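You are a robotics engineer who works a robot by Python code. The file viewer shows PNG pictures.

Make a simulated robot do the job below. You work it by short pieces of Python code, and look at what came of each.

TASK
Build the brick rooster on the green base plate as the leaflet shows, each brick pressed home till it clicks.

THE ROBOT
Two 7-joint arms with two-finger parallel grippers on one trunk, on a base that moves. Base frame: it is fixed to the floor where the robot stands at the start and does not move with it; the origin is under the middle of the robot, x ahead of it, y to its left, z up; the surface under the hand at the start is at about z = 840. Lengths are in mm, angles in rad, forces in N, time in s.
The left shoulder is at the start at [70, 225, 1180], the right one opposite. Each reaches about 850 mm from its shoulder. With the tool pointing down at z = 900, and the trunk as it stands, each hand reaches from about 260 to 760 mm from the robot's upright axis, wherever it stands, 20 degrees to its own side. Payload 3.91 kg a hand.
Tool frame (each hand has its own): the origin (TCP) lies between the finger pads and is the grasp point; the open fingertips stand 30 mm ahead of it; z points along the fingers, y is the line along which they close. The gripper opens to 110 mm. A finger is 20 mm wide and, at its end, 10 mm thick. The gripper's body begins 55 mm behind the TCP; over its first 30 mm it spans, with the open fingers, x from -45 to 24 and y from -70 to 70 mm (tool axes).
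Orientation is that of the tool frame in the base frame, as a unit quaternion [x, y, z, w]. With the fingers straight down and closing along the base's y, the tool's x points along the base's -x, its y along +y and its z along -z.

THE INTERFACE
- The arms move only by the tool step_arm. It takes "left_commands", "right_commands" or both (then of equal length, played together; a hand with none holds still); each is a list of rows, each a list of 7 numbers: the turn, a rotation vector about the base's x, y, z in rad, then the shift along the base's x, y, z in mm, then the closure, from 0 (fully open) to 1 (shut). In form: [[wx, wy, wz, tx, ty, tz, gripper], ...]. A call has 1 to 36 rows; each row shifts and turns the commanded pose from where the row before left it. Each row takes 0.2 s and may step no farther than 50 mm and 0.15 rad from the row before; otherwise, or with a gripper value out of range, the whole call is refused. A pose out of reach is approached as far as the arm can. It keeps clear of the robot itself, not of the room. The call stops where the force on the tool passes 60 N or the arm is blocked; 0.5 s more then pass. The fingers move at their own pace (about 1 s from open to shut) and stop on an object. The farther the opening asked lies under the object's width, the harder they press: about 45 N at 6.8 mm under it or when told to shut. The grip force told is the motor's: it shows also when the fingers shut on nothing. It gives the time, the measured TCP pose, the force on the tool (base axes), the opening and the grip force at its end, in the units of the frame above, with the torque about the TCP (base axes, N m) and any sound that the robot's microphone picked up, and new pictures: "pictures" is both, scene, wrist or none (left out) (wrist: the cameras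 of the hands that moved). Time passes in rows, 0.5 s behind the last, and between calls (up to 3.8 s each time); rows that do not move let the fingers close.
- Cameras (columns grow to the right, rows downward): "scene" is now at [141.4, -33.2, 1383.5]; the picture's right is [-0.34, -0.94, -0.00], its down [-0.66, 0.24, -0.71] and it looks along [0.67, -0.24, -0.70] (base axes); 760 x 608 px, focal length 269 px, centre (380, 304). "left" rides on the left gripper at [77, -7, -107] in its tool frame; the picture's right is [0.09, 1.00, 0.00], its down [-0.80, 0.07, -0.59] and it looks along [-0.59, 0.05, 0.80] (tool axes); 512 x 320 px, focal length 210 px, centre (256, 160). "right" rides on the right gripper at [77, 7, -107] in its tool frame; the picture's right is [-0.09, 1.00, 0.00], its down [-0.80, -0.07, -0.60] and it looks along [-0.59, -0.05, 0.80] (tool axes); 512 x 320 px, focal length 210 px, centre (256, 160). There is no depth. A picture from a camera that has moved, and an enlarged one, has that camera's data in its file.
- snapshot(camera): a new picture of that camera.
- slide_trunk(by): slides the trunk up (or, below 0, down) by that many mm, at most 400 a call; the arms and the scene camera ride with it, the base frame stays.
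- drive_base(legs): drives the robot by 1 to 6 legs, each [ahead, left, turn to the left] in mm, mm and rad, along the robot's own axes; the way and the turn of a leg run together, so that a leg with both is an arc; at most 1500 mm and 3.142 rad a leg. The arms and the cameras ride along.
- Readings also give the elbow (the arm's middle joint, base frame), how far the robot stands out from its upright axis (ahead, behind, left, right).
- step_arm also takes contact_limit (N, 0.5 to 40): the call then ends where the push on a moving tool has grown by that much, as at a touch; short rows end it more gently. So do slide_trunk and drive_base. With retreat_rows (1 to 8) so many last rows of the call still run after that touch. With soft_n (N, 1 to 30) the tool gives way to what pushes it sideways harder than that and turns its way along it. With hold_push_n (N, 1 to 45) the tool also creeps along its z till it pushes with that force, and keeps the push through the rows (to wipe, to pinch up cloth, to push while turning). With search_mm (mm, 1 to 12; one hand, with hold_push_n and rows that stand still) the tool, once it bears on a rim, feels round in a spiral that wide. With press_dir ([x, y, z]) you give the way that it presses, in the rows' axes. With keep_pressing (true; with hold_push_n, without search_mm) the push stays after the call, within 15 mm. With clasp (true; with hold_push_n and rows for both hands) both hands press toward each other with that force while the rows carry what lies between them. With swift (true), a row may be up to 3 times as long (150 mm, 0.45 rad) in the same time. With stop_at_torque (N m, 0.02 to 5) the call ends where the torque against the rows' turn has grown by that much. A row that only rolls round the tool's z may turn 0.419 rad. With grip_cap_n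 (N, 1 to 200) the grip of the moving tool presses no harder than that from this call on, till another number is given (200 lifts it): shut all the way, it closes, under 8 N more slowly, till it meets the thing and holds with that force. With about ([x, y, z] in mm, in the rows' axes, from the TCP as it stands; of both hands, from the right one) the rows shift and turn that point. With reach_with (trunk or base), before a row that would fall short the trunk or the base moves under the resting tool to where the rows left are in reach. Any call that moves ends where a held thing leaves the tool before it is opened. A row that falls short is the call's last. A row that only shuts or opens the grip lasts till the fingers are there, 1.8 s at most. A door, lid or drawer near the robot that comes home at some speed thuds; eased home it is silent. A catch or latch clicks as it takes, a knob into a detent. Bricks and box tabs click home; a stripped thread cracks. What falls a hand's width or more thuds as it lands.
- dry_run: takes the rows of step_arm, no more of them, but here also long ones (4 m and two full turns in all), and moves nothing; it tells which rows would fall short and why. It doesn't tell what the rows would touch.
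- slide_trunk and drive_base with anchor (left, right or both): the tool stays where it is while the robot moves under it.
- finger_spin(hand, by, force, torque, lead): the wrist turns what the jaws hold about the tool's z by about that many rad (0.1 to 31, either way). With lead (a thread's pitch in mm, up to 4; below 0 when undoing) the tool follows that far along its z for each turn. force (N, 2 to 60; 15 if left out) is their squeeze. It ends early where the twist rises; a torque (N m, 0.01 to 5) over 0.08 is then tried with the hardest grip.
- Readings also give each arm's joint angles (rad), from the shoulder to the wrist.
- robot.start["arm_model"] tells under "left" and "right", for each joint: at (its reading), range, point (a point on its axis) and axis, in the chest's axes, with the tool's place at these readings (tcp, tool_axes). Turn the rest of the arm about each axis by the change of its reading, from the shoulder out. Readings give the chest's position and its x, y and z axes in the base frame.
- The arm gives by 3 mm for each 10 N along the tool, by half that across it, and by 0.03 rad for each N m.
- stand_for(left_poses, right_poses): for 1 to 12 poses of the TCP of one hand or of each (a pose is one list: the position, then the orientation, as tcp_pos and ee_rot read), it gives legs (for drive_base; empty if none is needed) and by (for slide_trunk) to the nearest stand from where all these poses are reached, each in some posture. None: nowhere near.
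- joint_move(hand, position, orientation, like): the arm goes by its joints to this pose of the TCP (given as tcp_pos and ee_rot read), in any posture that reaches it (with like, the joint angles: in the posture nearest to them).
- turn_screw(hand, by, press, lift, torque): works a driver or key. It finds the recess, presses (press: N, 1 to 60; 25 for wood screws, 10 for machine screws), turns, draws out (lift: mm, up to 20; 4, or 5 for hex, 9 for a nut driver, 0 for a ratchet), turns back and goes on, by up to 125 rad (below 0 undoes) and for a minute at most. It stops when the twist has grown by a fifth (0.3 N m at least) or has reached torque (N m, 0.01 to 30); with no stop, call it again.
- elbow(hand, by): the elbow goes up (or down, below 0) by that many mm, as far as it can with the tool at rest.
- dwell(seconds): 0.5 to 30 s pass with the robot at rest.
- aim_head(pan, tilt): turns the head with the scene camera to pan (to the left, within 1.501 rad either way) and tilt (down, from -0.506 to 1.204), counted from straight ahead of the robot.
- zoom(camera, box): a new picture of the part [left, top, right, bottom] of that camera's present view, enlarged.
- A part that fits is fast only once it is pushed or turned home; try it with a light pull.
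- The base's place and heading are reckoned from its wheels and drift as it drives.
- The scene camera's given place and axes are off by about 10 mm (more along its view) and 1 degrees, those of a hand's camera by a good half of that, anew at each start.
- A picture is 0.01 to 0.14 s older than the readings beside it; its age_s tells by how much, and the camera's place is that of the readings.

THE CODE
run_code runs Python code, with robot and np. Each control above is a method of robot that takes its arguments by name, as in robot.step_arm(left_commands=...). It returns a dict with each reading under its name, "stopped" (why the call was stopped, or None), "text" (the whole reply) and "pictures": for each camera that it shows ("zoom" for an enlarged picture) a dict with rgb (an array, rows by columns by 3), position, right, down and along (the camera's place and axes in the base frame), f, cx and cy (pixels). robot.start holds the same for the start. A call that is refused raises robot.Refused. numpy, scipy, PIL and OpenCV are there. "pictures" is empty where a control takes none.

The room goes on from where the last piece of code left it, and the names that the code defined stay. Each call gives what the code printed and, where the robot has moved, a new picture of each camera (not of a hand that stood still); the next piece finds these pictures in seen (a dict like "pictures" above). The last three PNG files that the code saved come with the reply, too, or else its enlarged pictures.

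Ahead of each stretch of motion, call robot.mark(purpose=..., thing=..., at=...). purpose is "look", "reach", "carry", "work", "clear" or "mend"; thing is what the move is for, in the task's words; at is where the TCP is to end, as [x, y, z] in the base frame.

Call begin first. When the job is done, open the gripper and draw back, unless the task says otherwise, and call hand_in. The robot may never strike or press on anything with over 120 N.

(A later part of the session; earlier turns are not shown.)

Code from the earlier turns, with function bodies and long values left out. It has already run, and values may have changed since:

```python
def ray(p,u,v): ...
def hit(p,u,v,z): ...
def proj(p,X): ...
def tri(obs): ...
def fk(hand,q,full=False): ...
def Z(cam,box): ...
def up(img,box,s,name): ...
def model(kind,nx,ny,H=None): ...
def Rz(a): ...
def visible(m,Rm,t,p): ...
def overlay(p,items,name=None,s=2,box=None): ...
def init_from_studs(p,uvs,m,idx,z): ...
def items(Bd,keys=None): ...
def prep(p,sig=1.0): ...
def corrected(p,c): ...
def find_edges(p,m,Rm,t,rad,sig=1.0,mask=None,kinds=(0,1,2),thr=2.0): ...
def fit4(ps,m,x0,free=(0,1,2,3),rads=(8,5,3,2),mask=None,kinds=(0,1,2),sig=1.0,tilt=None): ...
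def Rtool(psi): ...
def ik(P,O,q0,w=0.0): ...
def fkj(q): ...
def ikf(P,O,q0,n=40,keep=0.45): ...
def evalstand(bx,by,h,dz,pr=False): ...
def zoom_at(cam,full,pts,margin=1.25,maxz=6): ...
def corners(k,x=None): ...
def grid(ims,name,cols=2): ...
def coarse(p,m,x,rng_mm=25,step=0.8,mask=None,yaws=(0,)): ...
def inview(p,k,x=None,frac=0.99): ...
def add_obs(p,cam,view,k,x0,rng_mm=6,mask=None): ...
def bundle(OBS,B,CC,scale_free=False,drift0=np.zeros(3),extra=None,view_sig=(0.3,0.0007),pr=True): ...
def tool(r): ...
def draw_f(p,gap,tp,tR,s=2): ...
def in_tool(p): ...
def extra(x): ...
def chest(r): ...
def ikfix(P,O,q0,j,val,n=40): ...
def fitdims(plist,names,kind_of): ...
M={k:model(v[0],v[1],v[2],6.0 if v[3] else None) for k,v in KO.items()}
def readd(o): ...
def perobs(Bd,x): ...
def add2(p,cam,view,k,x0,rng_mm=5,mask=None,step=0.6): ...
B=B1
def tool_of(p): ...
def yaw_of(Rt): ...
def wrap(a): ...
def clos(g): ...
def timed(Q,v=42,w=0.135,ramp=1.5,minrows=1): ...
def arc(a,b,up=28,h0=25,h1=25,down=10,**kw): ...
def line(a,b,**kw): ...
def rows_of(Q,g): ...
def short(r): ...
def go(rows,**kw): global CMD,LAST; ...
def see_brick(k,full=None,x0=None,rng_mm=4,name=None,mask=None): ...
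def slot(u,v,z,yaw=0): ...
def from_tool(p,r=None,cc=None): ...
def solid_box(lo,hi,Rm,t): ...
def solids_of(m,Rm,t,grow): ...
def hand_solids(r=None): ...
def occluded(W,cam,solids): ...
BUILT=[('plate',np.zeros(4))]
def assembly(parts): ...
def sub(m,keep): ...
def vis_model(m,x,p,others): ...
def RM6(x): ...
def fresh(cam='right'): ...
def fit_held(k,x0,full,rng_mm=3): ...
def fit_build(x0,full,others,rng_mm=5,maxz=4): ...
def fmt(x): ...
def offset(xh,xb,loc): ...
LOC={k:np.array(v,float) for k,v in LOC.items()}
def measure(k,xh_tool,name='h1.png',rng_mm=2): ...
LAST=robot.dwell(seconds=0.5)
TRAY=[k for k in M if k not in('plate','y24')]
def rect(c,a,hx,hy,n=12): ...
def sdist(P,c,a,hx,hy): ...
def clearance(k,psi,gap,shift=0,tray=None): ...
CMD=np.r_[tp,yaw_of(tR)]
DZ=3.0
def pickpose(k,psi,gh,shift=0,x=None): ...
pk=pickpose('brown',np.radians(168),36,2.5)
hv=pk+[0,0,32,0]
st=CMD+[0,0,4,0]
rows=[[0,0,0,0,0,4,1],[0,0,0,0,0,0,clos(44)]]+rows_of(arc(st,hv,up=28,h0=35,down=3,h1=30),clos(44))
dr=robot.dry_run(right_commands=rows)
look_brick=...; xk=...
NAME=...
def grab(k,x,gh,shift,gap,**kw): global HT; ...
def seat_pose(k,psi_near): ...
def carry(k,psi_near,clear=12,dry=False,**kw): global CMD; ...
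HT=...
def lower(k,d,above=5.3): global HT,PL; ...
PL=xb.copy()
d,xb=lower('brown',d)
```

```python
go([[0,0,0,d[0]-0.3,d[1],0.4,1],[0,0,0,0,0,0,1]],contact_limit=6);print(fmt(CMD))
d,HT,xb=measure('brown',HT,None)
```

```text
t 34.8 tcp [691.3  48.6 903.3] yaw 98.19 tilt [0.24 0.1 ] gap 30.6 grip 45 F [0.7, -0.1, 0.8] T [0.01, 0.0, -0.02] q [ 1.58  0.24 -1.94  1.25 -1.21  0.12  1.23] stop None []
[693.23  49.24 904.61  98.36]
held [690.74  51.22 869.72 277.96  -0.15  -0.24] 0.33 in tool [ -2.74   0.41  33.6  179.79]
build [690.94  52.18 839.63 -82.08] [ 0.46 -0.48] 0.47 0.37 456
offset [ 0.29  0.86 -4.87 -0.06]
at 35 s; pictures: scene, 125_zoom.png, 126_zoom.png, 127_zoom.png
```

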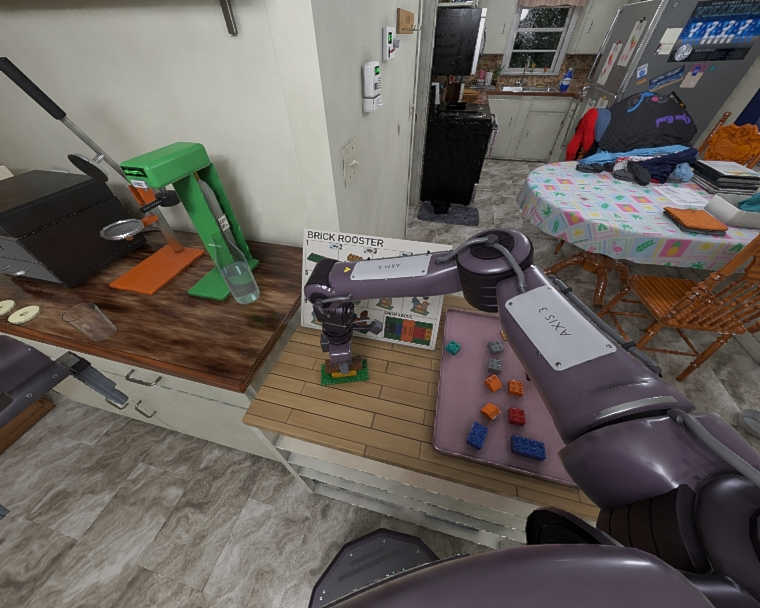

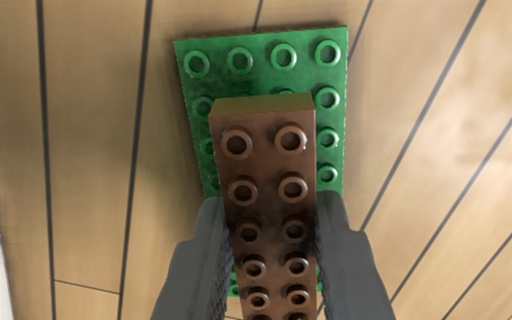

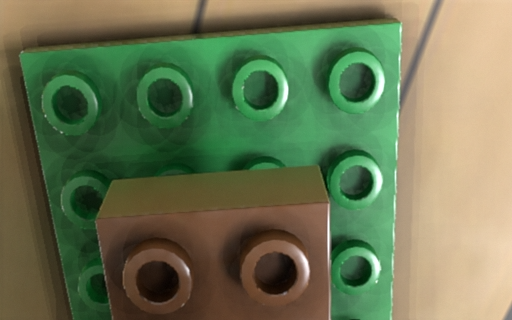

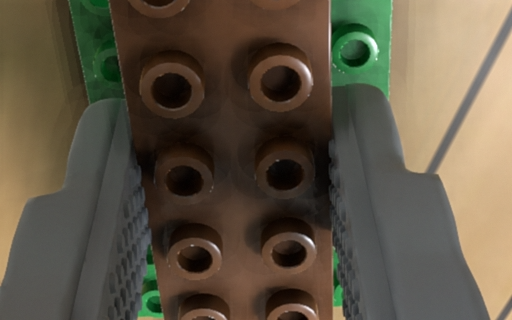

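```python
def set_on(k,d,extra=2.0):
    global HT
    robot.mark(purpose="work",thing="press the "+NAME[k]+" home",at=(tool(LAST)[0]+d[:3]).tolist())
    first=min(0,d[2]+4.6);rest=d[2]-first-extra;n=int(np.ceil(-rest/1.7))
    go([[0,0,d[3],d[0],d[1],first,1]]+[[0,0,0,0,0,rest/n,1]]*n,contact_limit=20)
    d,HT,xb=measure(k,HT);return d,xb
def press(k,F=35,n=5):
    global HT
    r=go([[0,0,0,0,0,0,1]]*n,hold_push_n=F);d,HT,xb=measure(k,HT);return d,xb,'click' in r['text']
d,xb=set_on('brown',np.array([0.25,0.7,d[2],0]))
if d[2]>-3.9 and np.hypot(d[0],d[1])<0.8: d,xb,ck=press('brown')
```

```text
t 36.0 tcp [693.2  50.3 902.7] yaw 98.35 tilt [0.16 0.01] gap 30.6 grip 45 F [-1.2, -1.5, 10.7] T [-0.07, 0.2, 0.0] q [ 1.57  0.23 -1.95  1.22 -1.21  0.12  1.22] stop None []
held [692.45  52.83 869.18 278.13  -0.26   0.09] 0.33 in tool [ -2.77   0.41  33.59 179.78]
build [691.88  51.84 840.18 -81.94] [ 0.21 -0.49] 0.45 0.4 477
offset [-0.61 -1.14 -3.74 -0.07]
at 36 s; pictures: scene, h1.png
```

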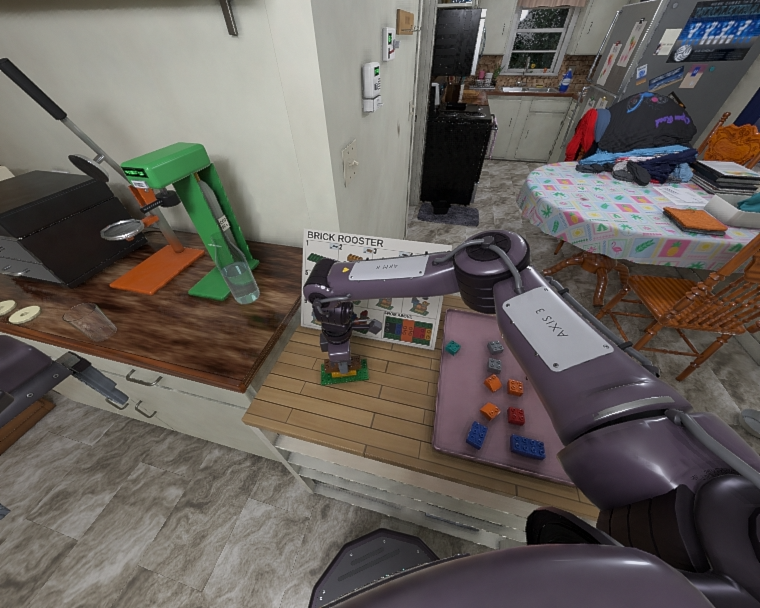

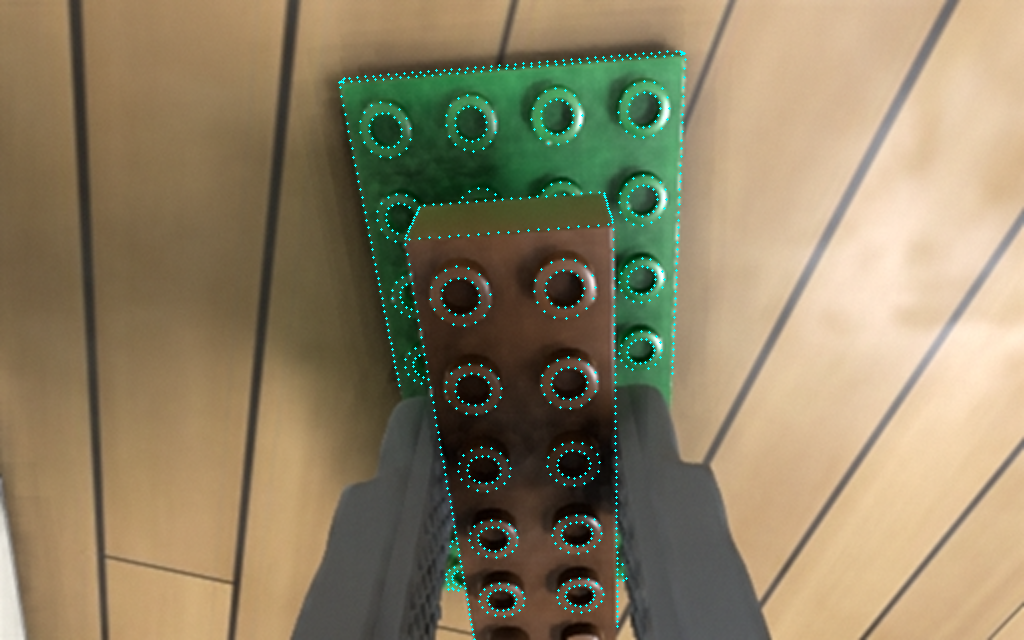

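```python
go([[0,0,0,-0.6,-1.2,2.0,1],[0,0,0,0,0,-1.0,1],[0,0,0,0,0,-1.0,1]],contact_limit=20);print(fmt(CMD))
d,HT,xb=measure('brown',HT)
if d[2]>-3.7 and np.hypot(d[0],d[1])<0.7: d,xb,ck=press('brown')
```

```text
t 37.1 tcp [693.2  50.3 902.7] yaw 98.35 tilt [ 0. -0.] gap 30.6 grip 45 F [1.0, 0.5, 10.6] T [-0.02, 0.11, -0.02] q [ 1.57  0.23 -1.94  1.22 -1.21  0.12  1.22] stop None []
[692.88  48.74 897.75  98.36]
held [692.37  52.79 869.21 278.11  -0.3    0.25] 0.32 in tool [ -2.74   0.35  33.55 179.75]
build [691.8   51.83 840.26 -81.98] [ 0.26 -0.47] 0.43 0.39 473
offset [-0.67 -1.13 -3.7  -0.08]
at 37 s; pictures: scene, h1.png
```

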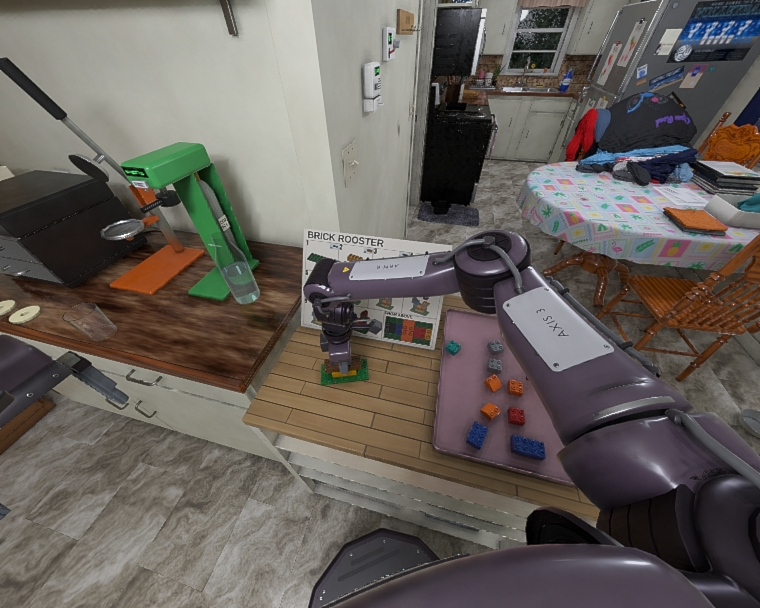

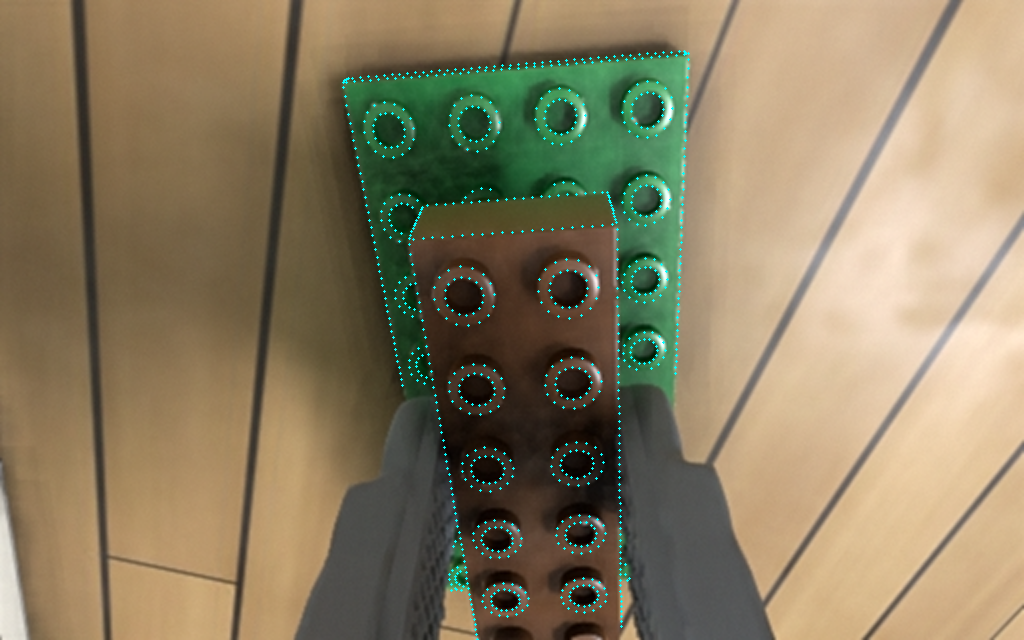

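```python
r=go([[0,0,0,0,0,0,1]]*3,hold_push_n=35,search_mm=3)
d,HT,xb=measure('brown',HT)
```

```text
t 53.7 tcp [694.2  47.3 901.7] yaw 98.60 tilt [0.47 0.2 ] gap 30.6 grip 45 F [1.2, 1.1, 7.8] T [-0.02, 0.01, -0.15] q [ 1.55  0.25 -1.9   1.23 -1.24  0.08  1.2 ] stop None ['the right tool went since the first touch: [0.0, -2.6, -1.3]']
held [693.75  49.99 868.14 278.3   -0.04  -0.4 ] 0.34 in tool [ -2.72   0.46  33.6  179.72]
build [693.9   49.85 840.4  -81.73] [ 0.5  -0.59] 0.5 0.41 464
offset [ 0.28 -0.19 -2.5  -0.05]
at 54 s; pictures: scene, h1.png
```

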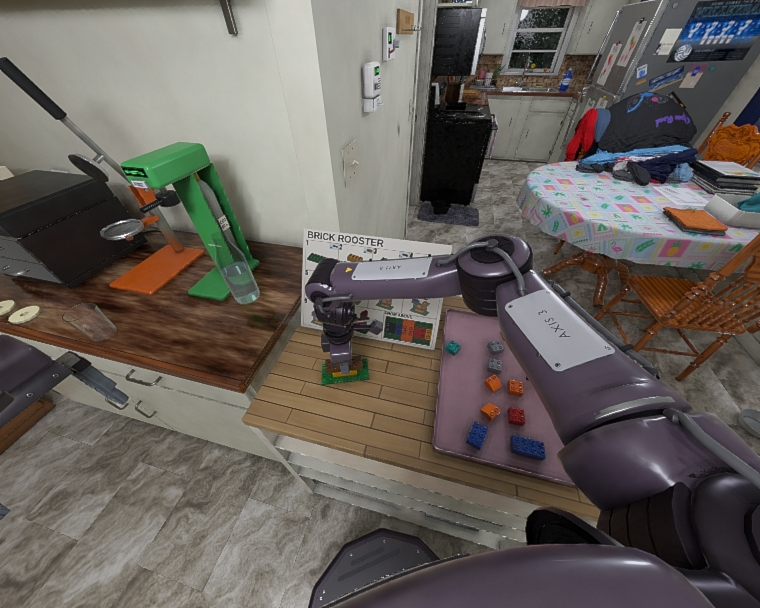

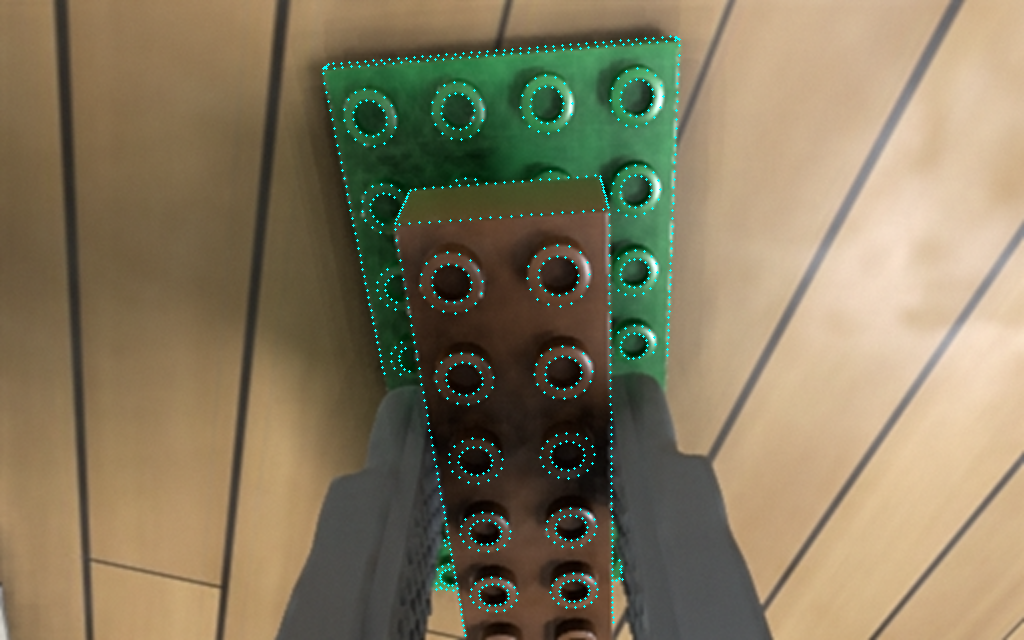

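```python
PL=xb.copy()
d,xb,ck=press('brown')
```

```text
t 54.9 tcp [692.4  46.5 897.7] yaw 98.44 tilt [-0.02  0.32] gap 30.6 grip 45 F [-0.7, -3.7, 37.2] T [-0.27, 0.17, 0.22] q [ 1.53  0.23 -1.91  1.19 -1.23  0.09  1.19] stop None ['heard: click']
held [691.62  49.15 864.28 278.21  -0.13   0.11] 0.33 in tool [ -2.61   0.35  33.45 179.77]
build [691.82  49.09 839.36 -81.76] [ 0.34 -0.44] 0.47 0.46 458
offset [ 0.17 -0.12  0.3   0.03]
at 55 s; pictures: scene, right, h1.png
```

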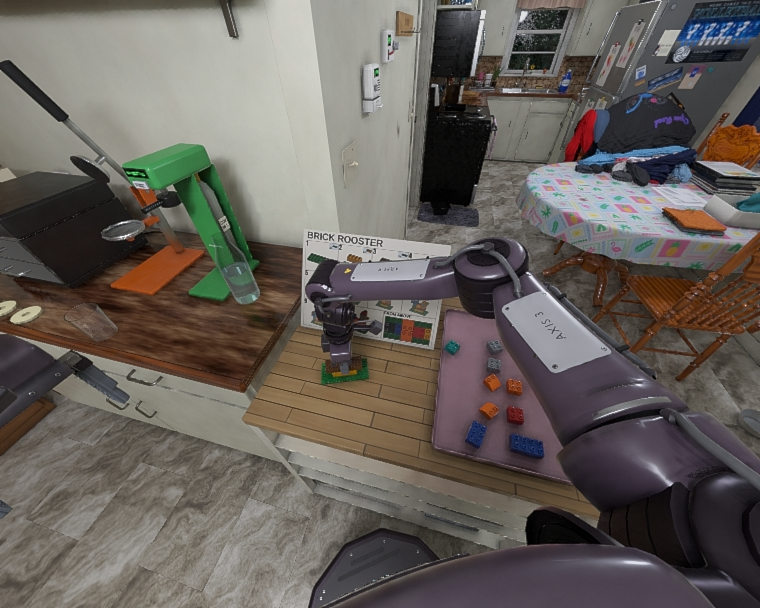

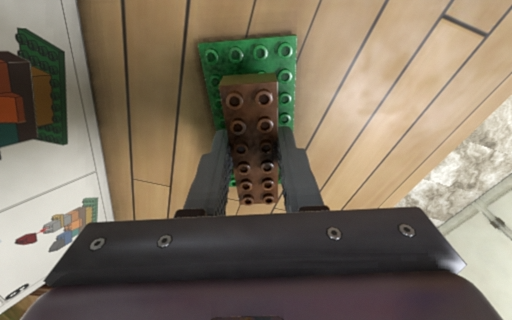

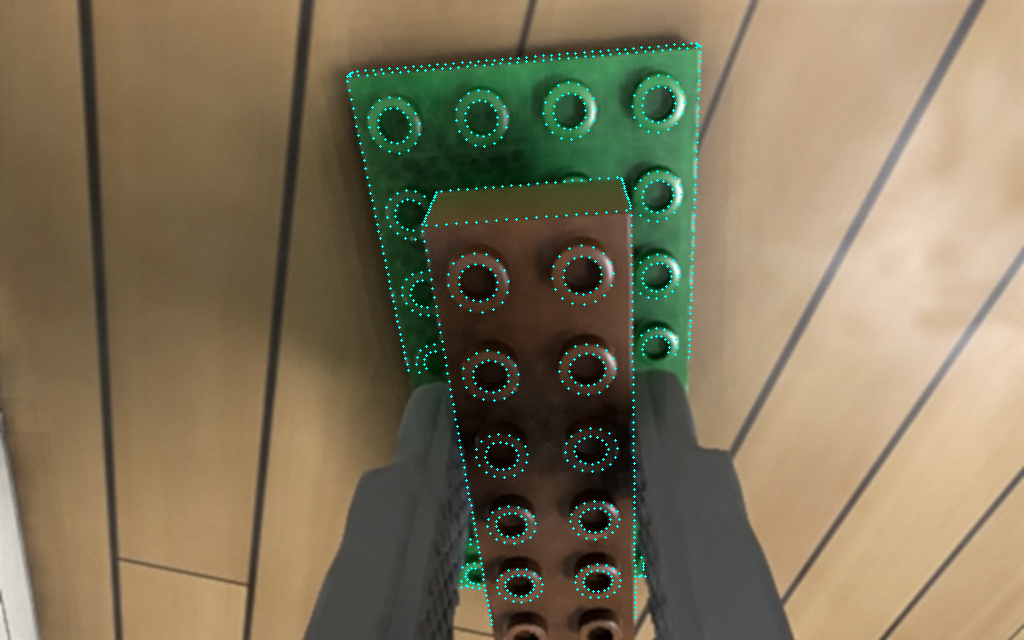

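```python
def release_and_reach(kdone,k,psi,gap,gh,shift,open_gap=44,hover=30,up=28,h0=30,h1=25,**kw):
    global CMD,PL
    if kdone not in [b[0] for b in BUILT]: BUILT.append((kdone,LOC[kdone]))
    tp,tR=tool(LAST);F=LAST['right_ft_force'][2];rel=max(0,0.435*F-0.3)
    CMD=np.r_[tp-[0,0,rel],CMD[3]+wrap(yaw_of(tR)-CMD[3])];st=CMD+[0,0,rel,0]
    pk=pickpose(k,np.radians(psi),gh,shift);hv=pk+[0,0,hover,0]
    r0=[[0,0,0,0,0,rel*.55,1],[0,0,0,0,0,rel*.45,1],[0,0,0,0,0,0,clos(open_gap)]]
    Q=arc(st,hv,up=up,h0=h0,down=3,h1=h1,ramp=2.2,**kw);g=np.full(len(Q)-1,clos(gap));g[:3]=clos(open_gap);r1=rows_of(Q,g)
    dr=robot.dry_run(right_commands=(r0+r1)[:36])['text'];print(len(r1),fmt(st),'->',fmt(hv),dr)
    if 'every row' not in dr: return None
    robot.mark(purpose="clear",thing=NAME[kdone],at=(st[:3]+[0,0,up]).tolist());go(r0)
    robot.mark(purpose="reach",thing=NAME[k],at=pk[:3].tolist());go(r1)
    return look_brick(k)
PL=np.array([692.6,49.5,839.8,np.radians(-81.75)])
xk=release_and_reach('brown','os1',35,46,36.3,-6.5)
```

```text
13 [692.4   46.5  897.7   98.44] -> [ 578.51 -314.49  911.54   35.12] every row is in reach
t 56.0 tcp [691.7  46.6 897. ] yaw 98.35 tilt [-0.22 -0.26] gap 43.6 grip 0 F [0.2, 0.0, -0.2] T [-0.02, 0.01, -0.03] q [ 1.54  0.24 -1.9   1.22 -1.24  0.08  1.21] stop None []
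t 59.8 tcp [ 580.9 -314.1  909.7] yaw 35.06 tilt [-0.07 -0.14] gap 45.4 grip 0 F [0.9, 0.1, -0.3] T [0.02, -0.02, 0.05] q [ 1.68  1.58 -2.04  2.17 -1.27 -0.21  1.87] stop None []
os1 [ 586.56 -310.71  844.46   35.12] vs map [ 2.73  0.03 -0.78 -0.  ] 0.28 216
at 60 s; pictures: scene, right, h1.png
```

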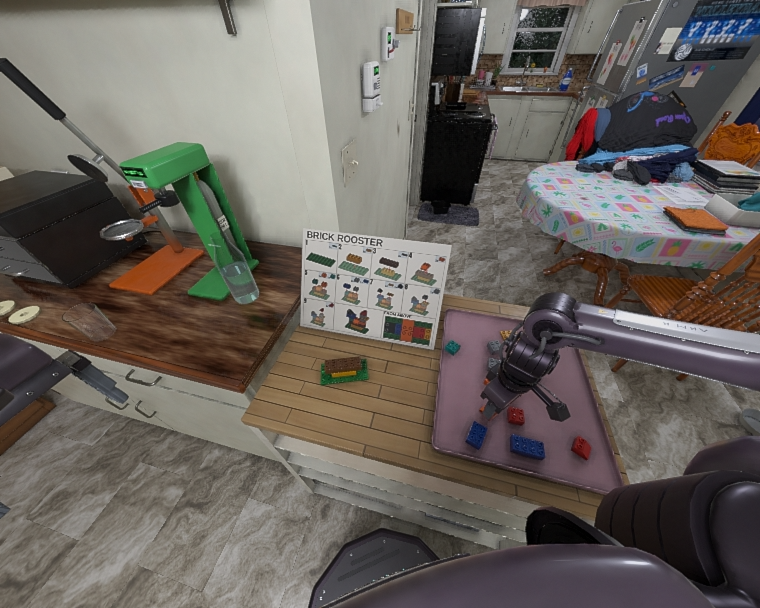

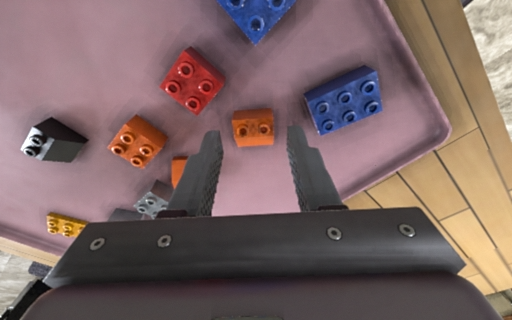

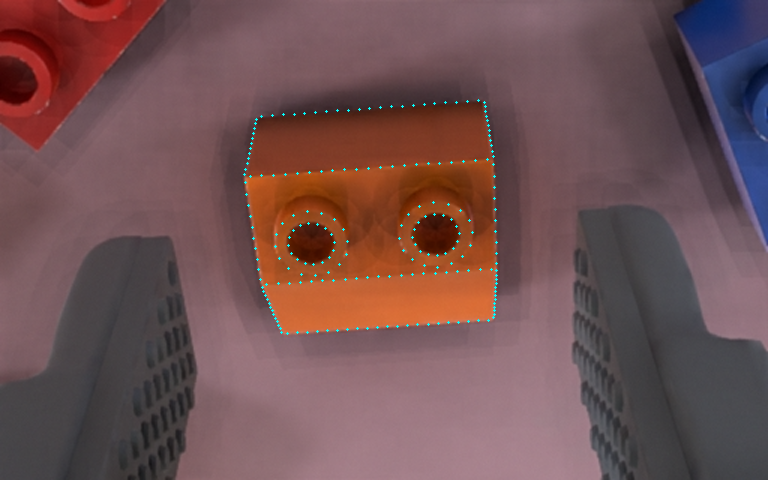

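```python
print([b[0] for b in BUILT], fmt(CMD))
xk=look_brick('os1',name=None)
grab('os1',xk,36.3,-6.5,44)
if 28<LAST['right_finger_gap']<33:
    _=carry('os1',8,up=30,h0=35,h1=30,down=8,ramp=2.4)
```

```text
['plate', 'y24', 'brown'] [ 578.51 -314.49  911.54   35.12]
os1 [ 586.56 -310.71  844.46   35.15] vs map [ 2.73  0.04 -0.78  0.03] 0.28 217
move [  0.51  -0.6  -28.94   0.47]
t 61.7 tcp [ 578.2 -315.1  884.7] yaw 35.38 tilt [-0.07 -0.14] gap 30.5 grip 45 F [0.1, 0.2, -0.1] T [-0.02, 0.0, 0.03] q [ 1.61  1.54 -2.08  2.12 -1.16 -0.24  1.84] stop None []
held [ 584.09 -310.83  847.01   34.46    0.25   -0.38] 0.25 in tool [-7.26  0.12 37.65 -0.92]
13 [ 579.03 -315.09  882.59   35.59] -> [701.29  50.53 933.85   9.17] every row is in reach
t 64.8 tcp [700.8  52.2 934.6] yaw 8.95 tilt [-0.12  0.11] gap 30.5 grip 45 F [0.0, 0.4, 0.9] T [0.02, 0.02, 0.0] q [ 1.63  0.23 -1.93  1.23 -1.26  0.17  2.78] stop None []
at 65 s; pictures: scene, right, h2.png
```

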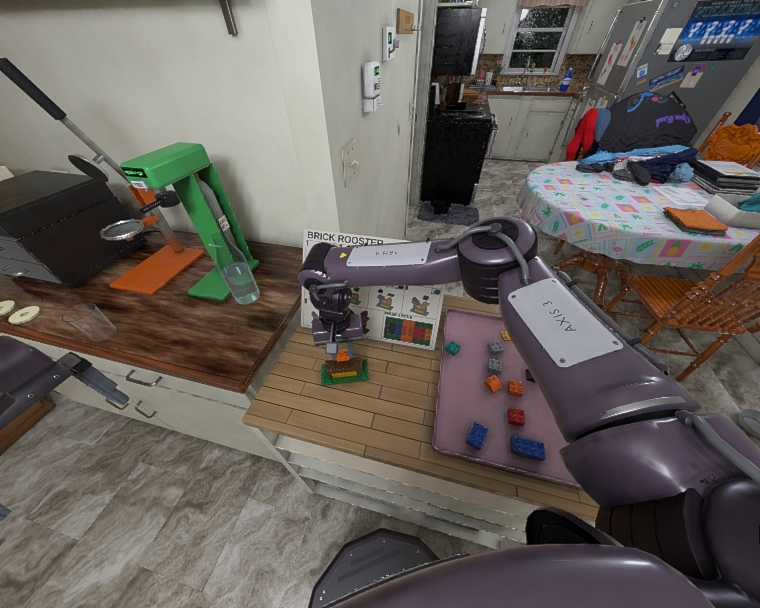

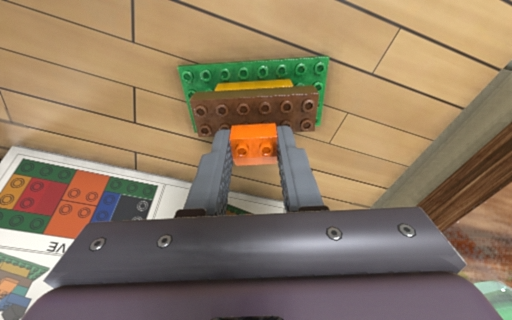

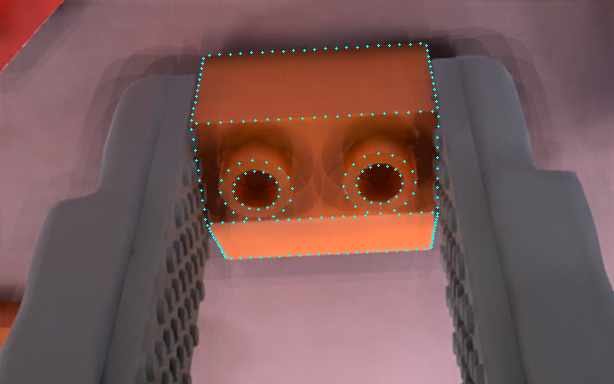

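```python
d,HT,xb=measure('os1',HT,rng_mm=5)
```

```text
held [707.83  53.58 897.05   8.04   0.37  -0.55] 0.33 in tool [-6.94  0.17 37.3  -1.  ]
build [691.42  52.37 840.   -82.05] [0.12 0.23] 0.45 0.44 1230
offset [ -0.28   1.06 -12.89   0.01]
at 65 s; pictures: h1.png
```

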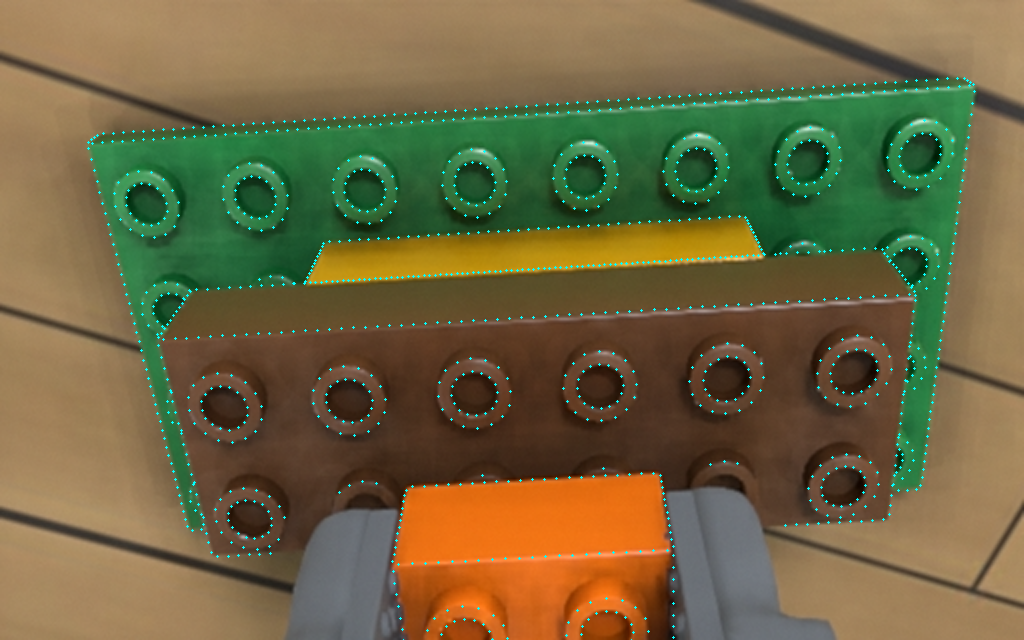

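```python
PL=xb.copy()
d,xb=lower('os1',d,5.2)
```

```text
t 66.1 tcp [700.2  50.4 926. ] yaw 8.95 tilt [-0.11 -0.01] gap 30.5 grip 45 F [-0.1, 0.2, 0.2] T [0.03, 0.03, -0.01] q [ 1.62  0.23 -1.94  1.22 -1.25  0.16  2.78] stop None []
held [707.35  51.67 888.27   7.99   0.18  -0.58] 0.37 in tool [-7.43  0.02 38.23 -1.24]
build [691.19  50.04 839.01 -82.06] [-0.01  0.24] 0.47 0.45 1198
offset [-0.42  0.65 -4.35  0.23]
at 66 s; pictures: scene, right, h1.png
```

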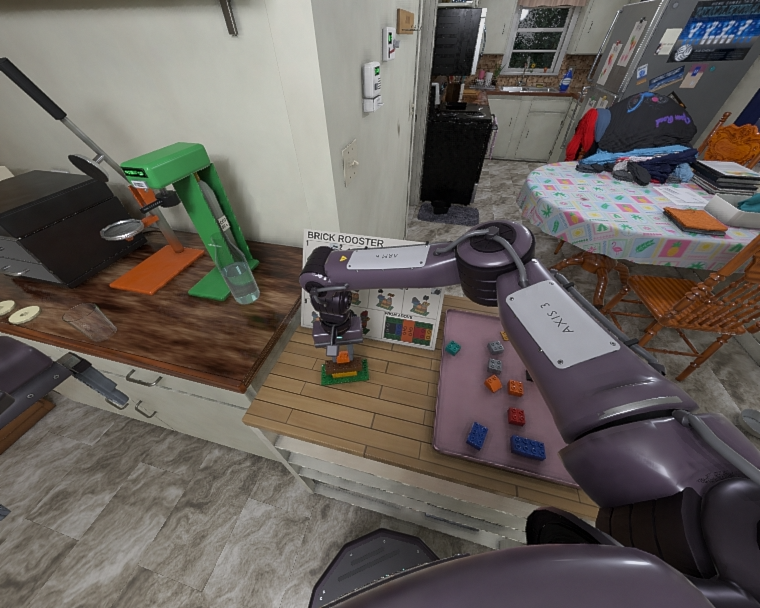

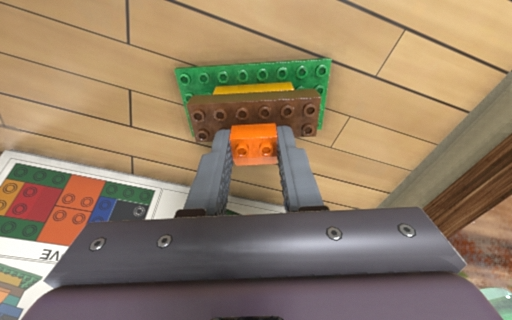

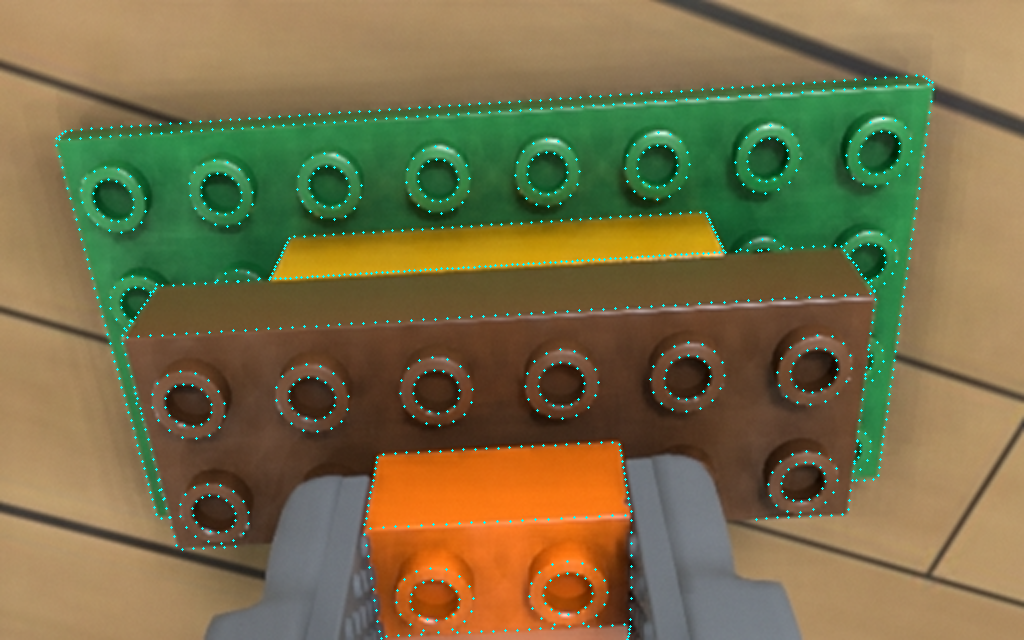

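```python
d,xb=set_on('os1',np.array([-0.15,0.4,-4.9,0]),extra=1.0)
if d[2]>-3.3 and np.hypot(d[0],d[1])<0.8 and 'click' not in LAST['text']: d,xb,ck=press('os1',22,4)
```

```text
t 67.5 tcp [700.5  51.3 923.2] yaw 8.95 tilt [-0.11 -0.01] gap 30.5 grip 45 F [0.0, -1.5, 5.2] T [-0.01, 0.0, -0.01] q [ 1.61  0.22 -1.94  1.21 -1.24  0.16  2.77] stop None []
held [707.82  52.54 885.24   7.96   0.14  -0.64] 0.45 in tool [-7.54 -0.   38.4  -1.17]
build [690.94  50.22 839.88 -81.88] [-0.02  0.29] 0.47 0.42 1198
offset [-1.08 -0.03 -0.5   0.34]
at 68 s; pictures: scene, right, h1.png
```

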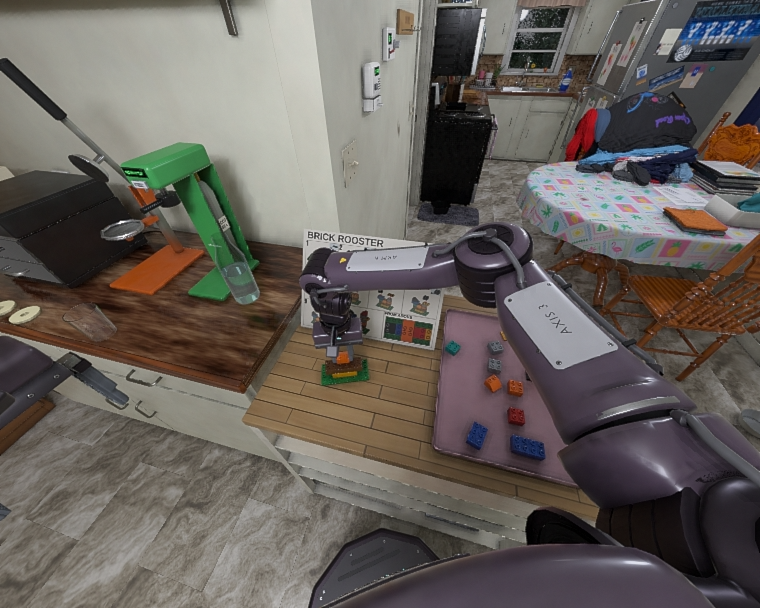

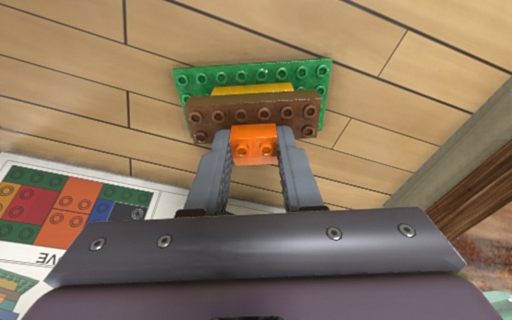

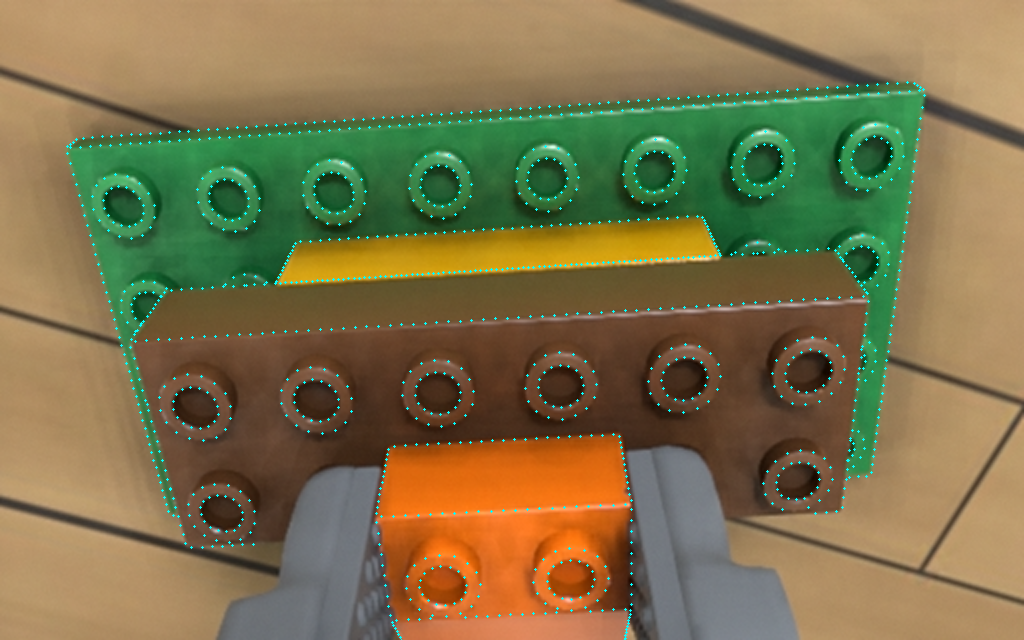

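```python
def hand_solids(r=None):
    r=r or LAST;tp,tR=tool(r);g=r['right_finger_gap']/2;out=[solid_box([-46,-74,-90],[27,74,-52],tR,tp)]
    for s in(-1,1):
        for y1,z0,z1,hx in((g+13,0,31.5,11.5),(g+20,-55,9,13)):
            ys=sorted([s*(g-0.9)+0.3,s*y1+0.3]);out.append(solid_box([-hx,ys[0],z0],[hx,ys[1],z1],tR,tp))
    return out
d,HT,xb=measure('os1',HT,None)
if d[2]>-3.3 and np.hypot(d[0],d[1])<1.2: d,xb,ck=press('os1',22,4)
```

```text
held [707.57  52.64 885.61   8.16   0.37  -0.61] 0.3 in tool [-6.94  0.14 37.32 -0.79]
build [690.94  50.22 839.88 -81.88] [-0.02  0.28] 0.47 0.41 1186
offset [-0.48 -0.02 -1.59 -0.03]
t 68.5 tcp [700.6  51.4 922. ] yaw 8.95 tilt [-0.11 -0.01] gap 30.5 grip 45 F [-1.2, -4.2, 22.7] T [-0.17, 0.16, 0.02] q [ 1.6   0.21 -1.94  1.19 -1.24  0.16  2.76] stop None ['heard: click']
held [707.68  52.72 884.41   8.13   0.31  -0.59] 0.27 in tool [-6.92  0.14 37.27 -0.83]
build [691.04  50.31 840.51 -81.87] [0.01 0.29] 0.45 0.41 1165
offset [-0.46 -0.04  0.19  0.02]
at 69 s; pictures: scene, h1.png
```

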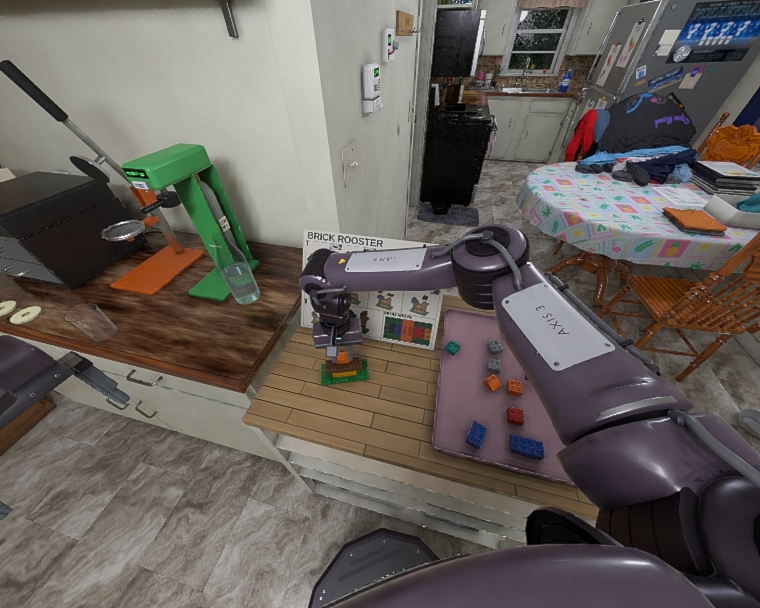

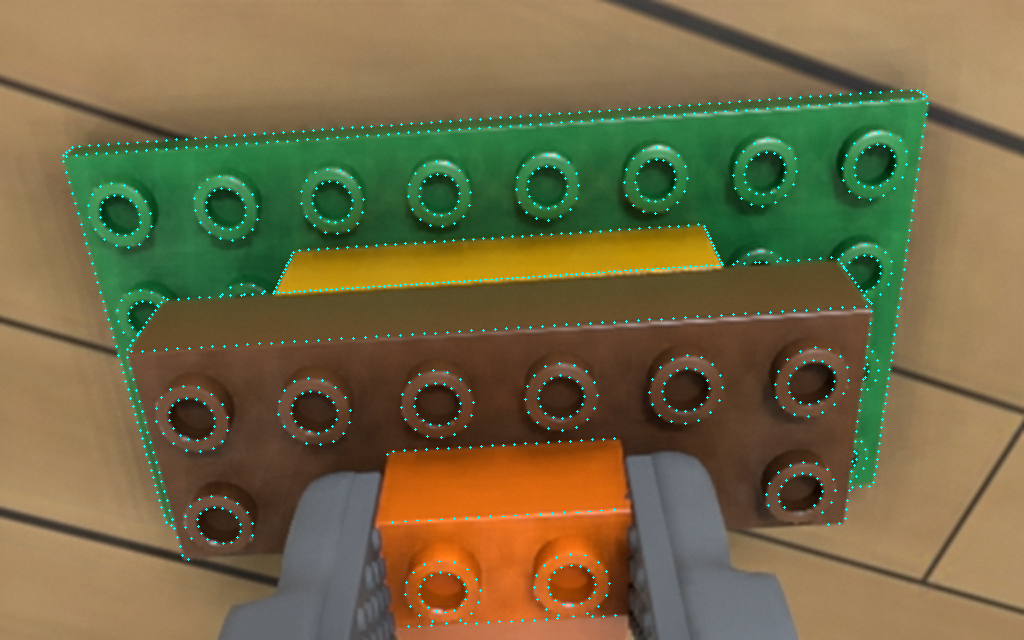

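```python
PL=np.array([691.5,50.3,839.8,np.radians(-81.9)])
xk=release_and_reach('os1','os2',32,42,36.3,-4.3,open_gap=42)
```

```text
13 [700.6   51.4  922.     8.95] -> [ 660.28 -337.24  911.54   32.35] every row is in reach
t 69.6 tcp [700.   51.4 920.9] yaw 8.95 tilt [-0.11 -0.12] gap 42.4 grip 0 F [-0.1, 0.9, -0.2] T [0.02, 0.01, -0.01] q [ 1.6   0.22 -1.93  1.21 -1.25  0.15  2.77] stop None []
t 73.2 tcp [ 661.1 -335.   910.6] yaw 32.27 tilt [-0.17  0.19] gap 42.4 grip 0 F [0.2, -0.5, -0.2] T [0.05, -0.01, 0.02] q [ 1.76  1.43 -2.1   1.86 -1.23 -0.07  1.77] stop None []
os2 [ 657.77 -338.2   844.32 -147.91] vs map [ 1.12  1.33 -0.92 -0.26] 0.35 200
at 73 s; pictures: scene, right, h1.png
```

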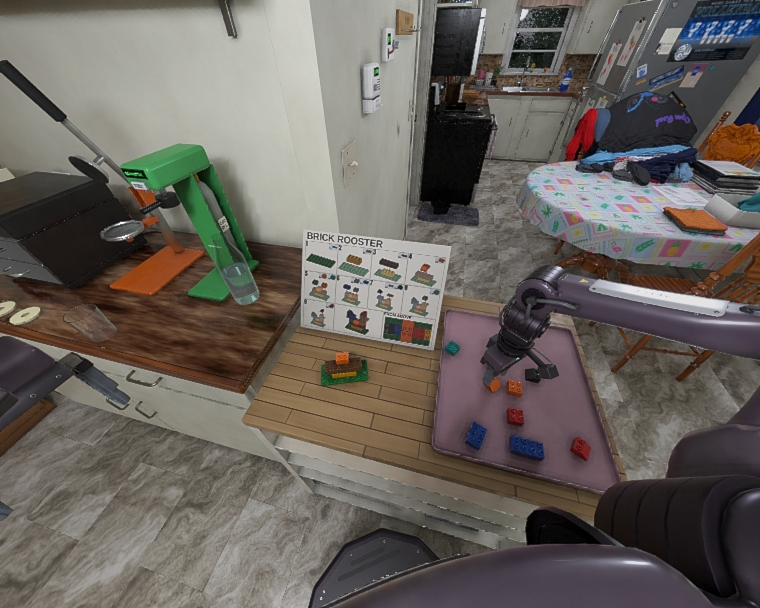

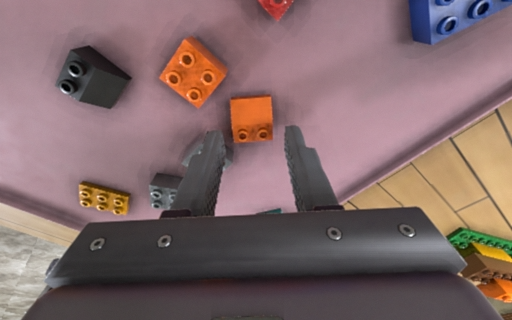

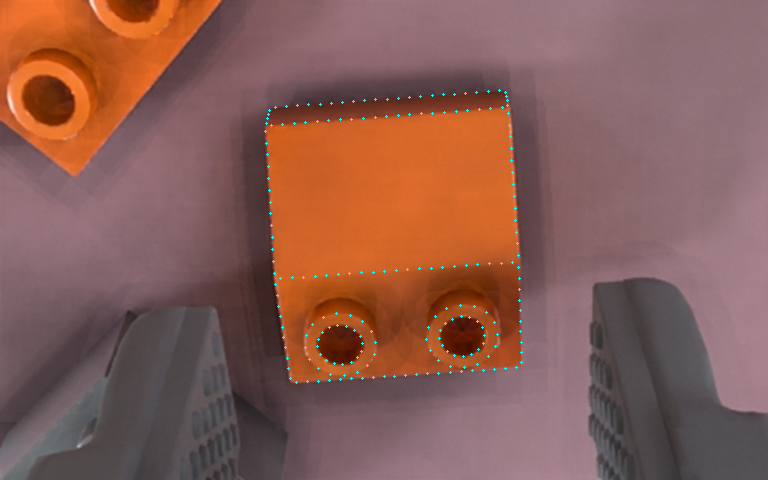

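```python
def carry(k,psi_near,clear=12,side=(0,0),dry=False,**kw):
    global CMD
    sp=seat_pose(k,np.radians(psi_near));hv=sp+np.r_[Rz(PL[3])@[side[0],side[1],clear],0];Q=arc(CMD,hv,**kw);rows=rows_of(Q,1)
    dr=robot.dry_run(right_commands=rows)['text'];print(len(rows),fmt(CMD),'->',fmt(hv),dr)
    if dry or 'every row' not in dr: return Q
    robot.mark(purpose="carry",thing=NAME[k]+" to its place on the rooster",at=sp[:3].tolist());go(rows);return Q
xk=look_brick('os2',name=None)
grab('os2',xk,36.3,-4.3,42)
if 28<LAST['right_finger_gap']<33:
    _=carry('os2',8,side=(0,-3.5),up=30,h0=35,h1=25,down=16,ramp=2.4)
```

```text
os2 [ 657.78 -338.2   844.29 -147.89] vs map [ 1.13  1.34 -0.94 -0.24] 0.33 200
move [  0.48  -1.17 -30.01   0.22]
t 75.2 tcp [ 660.1 -337.3  880.2] yaw 32.77 tilt [0.08 0.14] gap 30.7 grip 45 F [0.6, 0.0, -0.3] T [-0.02, -0.03, 0.02] q [ 1.68  1.39 -2.13  1.82 -1.12 -0.09  1.75] stop None []
held [ 656.42 -339.58  844.32 -147.94   -0.74    0.5 ] 0.29 in tool [  4.39   0.13  35.59 179.54]
13 [ 660.76 -338.41  881.53   32.57] -> [676.55  48.08 931.79   8.56] every row is in reach
t 78.9 tcp [677.   46.6 930.6] yaw 8.72 tilt [ 0.02 -0.23] gap 30.7 grip 45 F [0.6, -0.3, 0.7] T [-0.03, 0.0, -0.01] q [ 1.61  0.27 -1.9   1.33 -1.27  0.11  2.85] stop None []
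at 79 s; pictures: scene, right, h2.png
```

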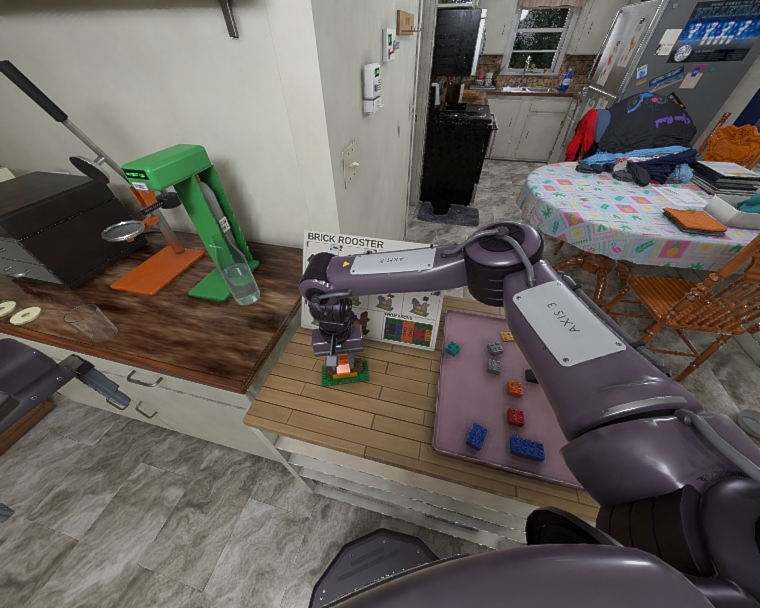

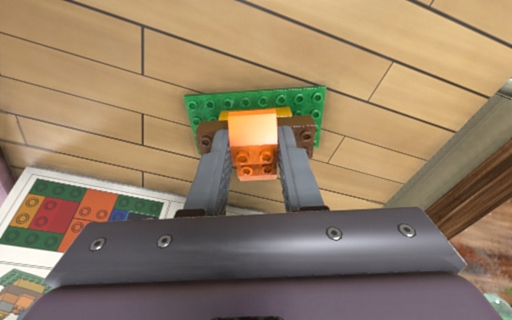

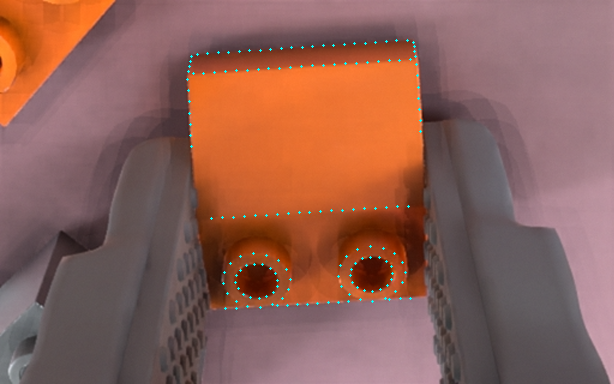

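```python
d,HT,xb=measure('os2',HT,rng_mm=5)
```

```text
held [672.37  46.01 895.42 188.3   -0.22  -0.05] 0.32 in tool [  4.67   0.32  35.17 179.74]
build [691.63  49.31 840.07 -81.8 ] [-0.    0.23] 0.51 0.49 967
offset [  3.44   0.93 -10.96  -0.26]
at 79 s; pictures: h1.png
```

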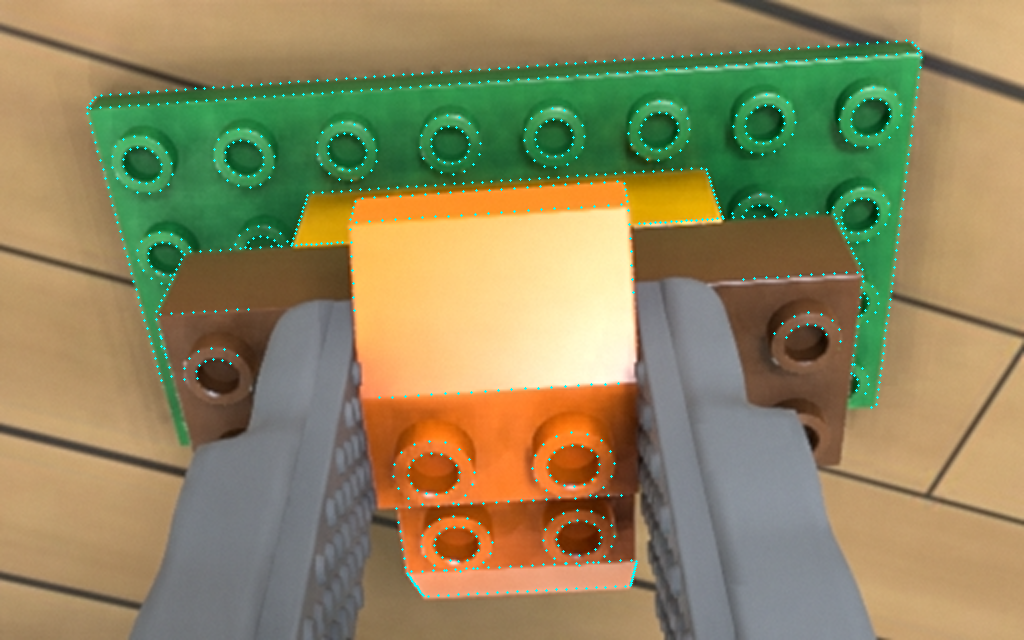

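```python
PL=xb.copy()
d,xb=lower('os2',d,5.2)
```

```text
t 79.6 tcp [680.1  49.6 925. ] yaw 8.72 tilt [-0.09 -0.35] gap 30.7 grip 45 F [0.0, -0.1, 1.0] T [-0.01, 0.0, 0.0] q [ 1.6   0.26 -1.91  1.31 -1.26  0.11  2.83] stop None []
held [675.32  48.91 889.93 188.24  -0.41   0.09] 0.29 in tool [  4.76   0.36  35.   179.8 ]
build [691.5   51.12 839.78 -81.7 ] [-0.03  0.27] 0.49 0.46 980
offset [ 0.39 -0.23 -5.82 -0.22]
at 80 s; pictures: scene, right, h1.png
```

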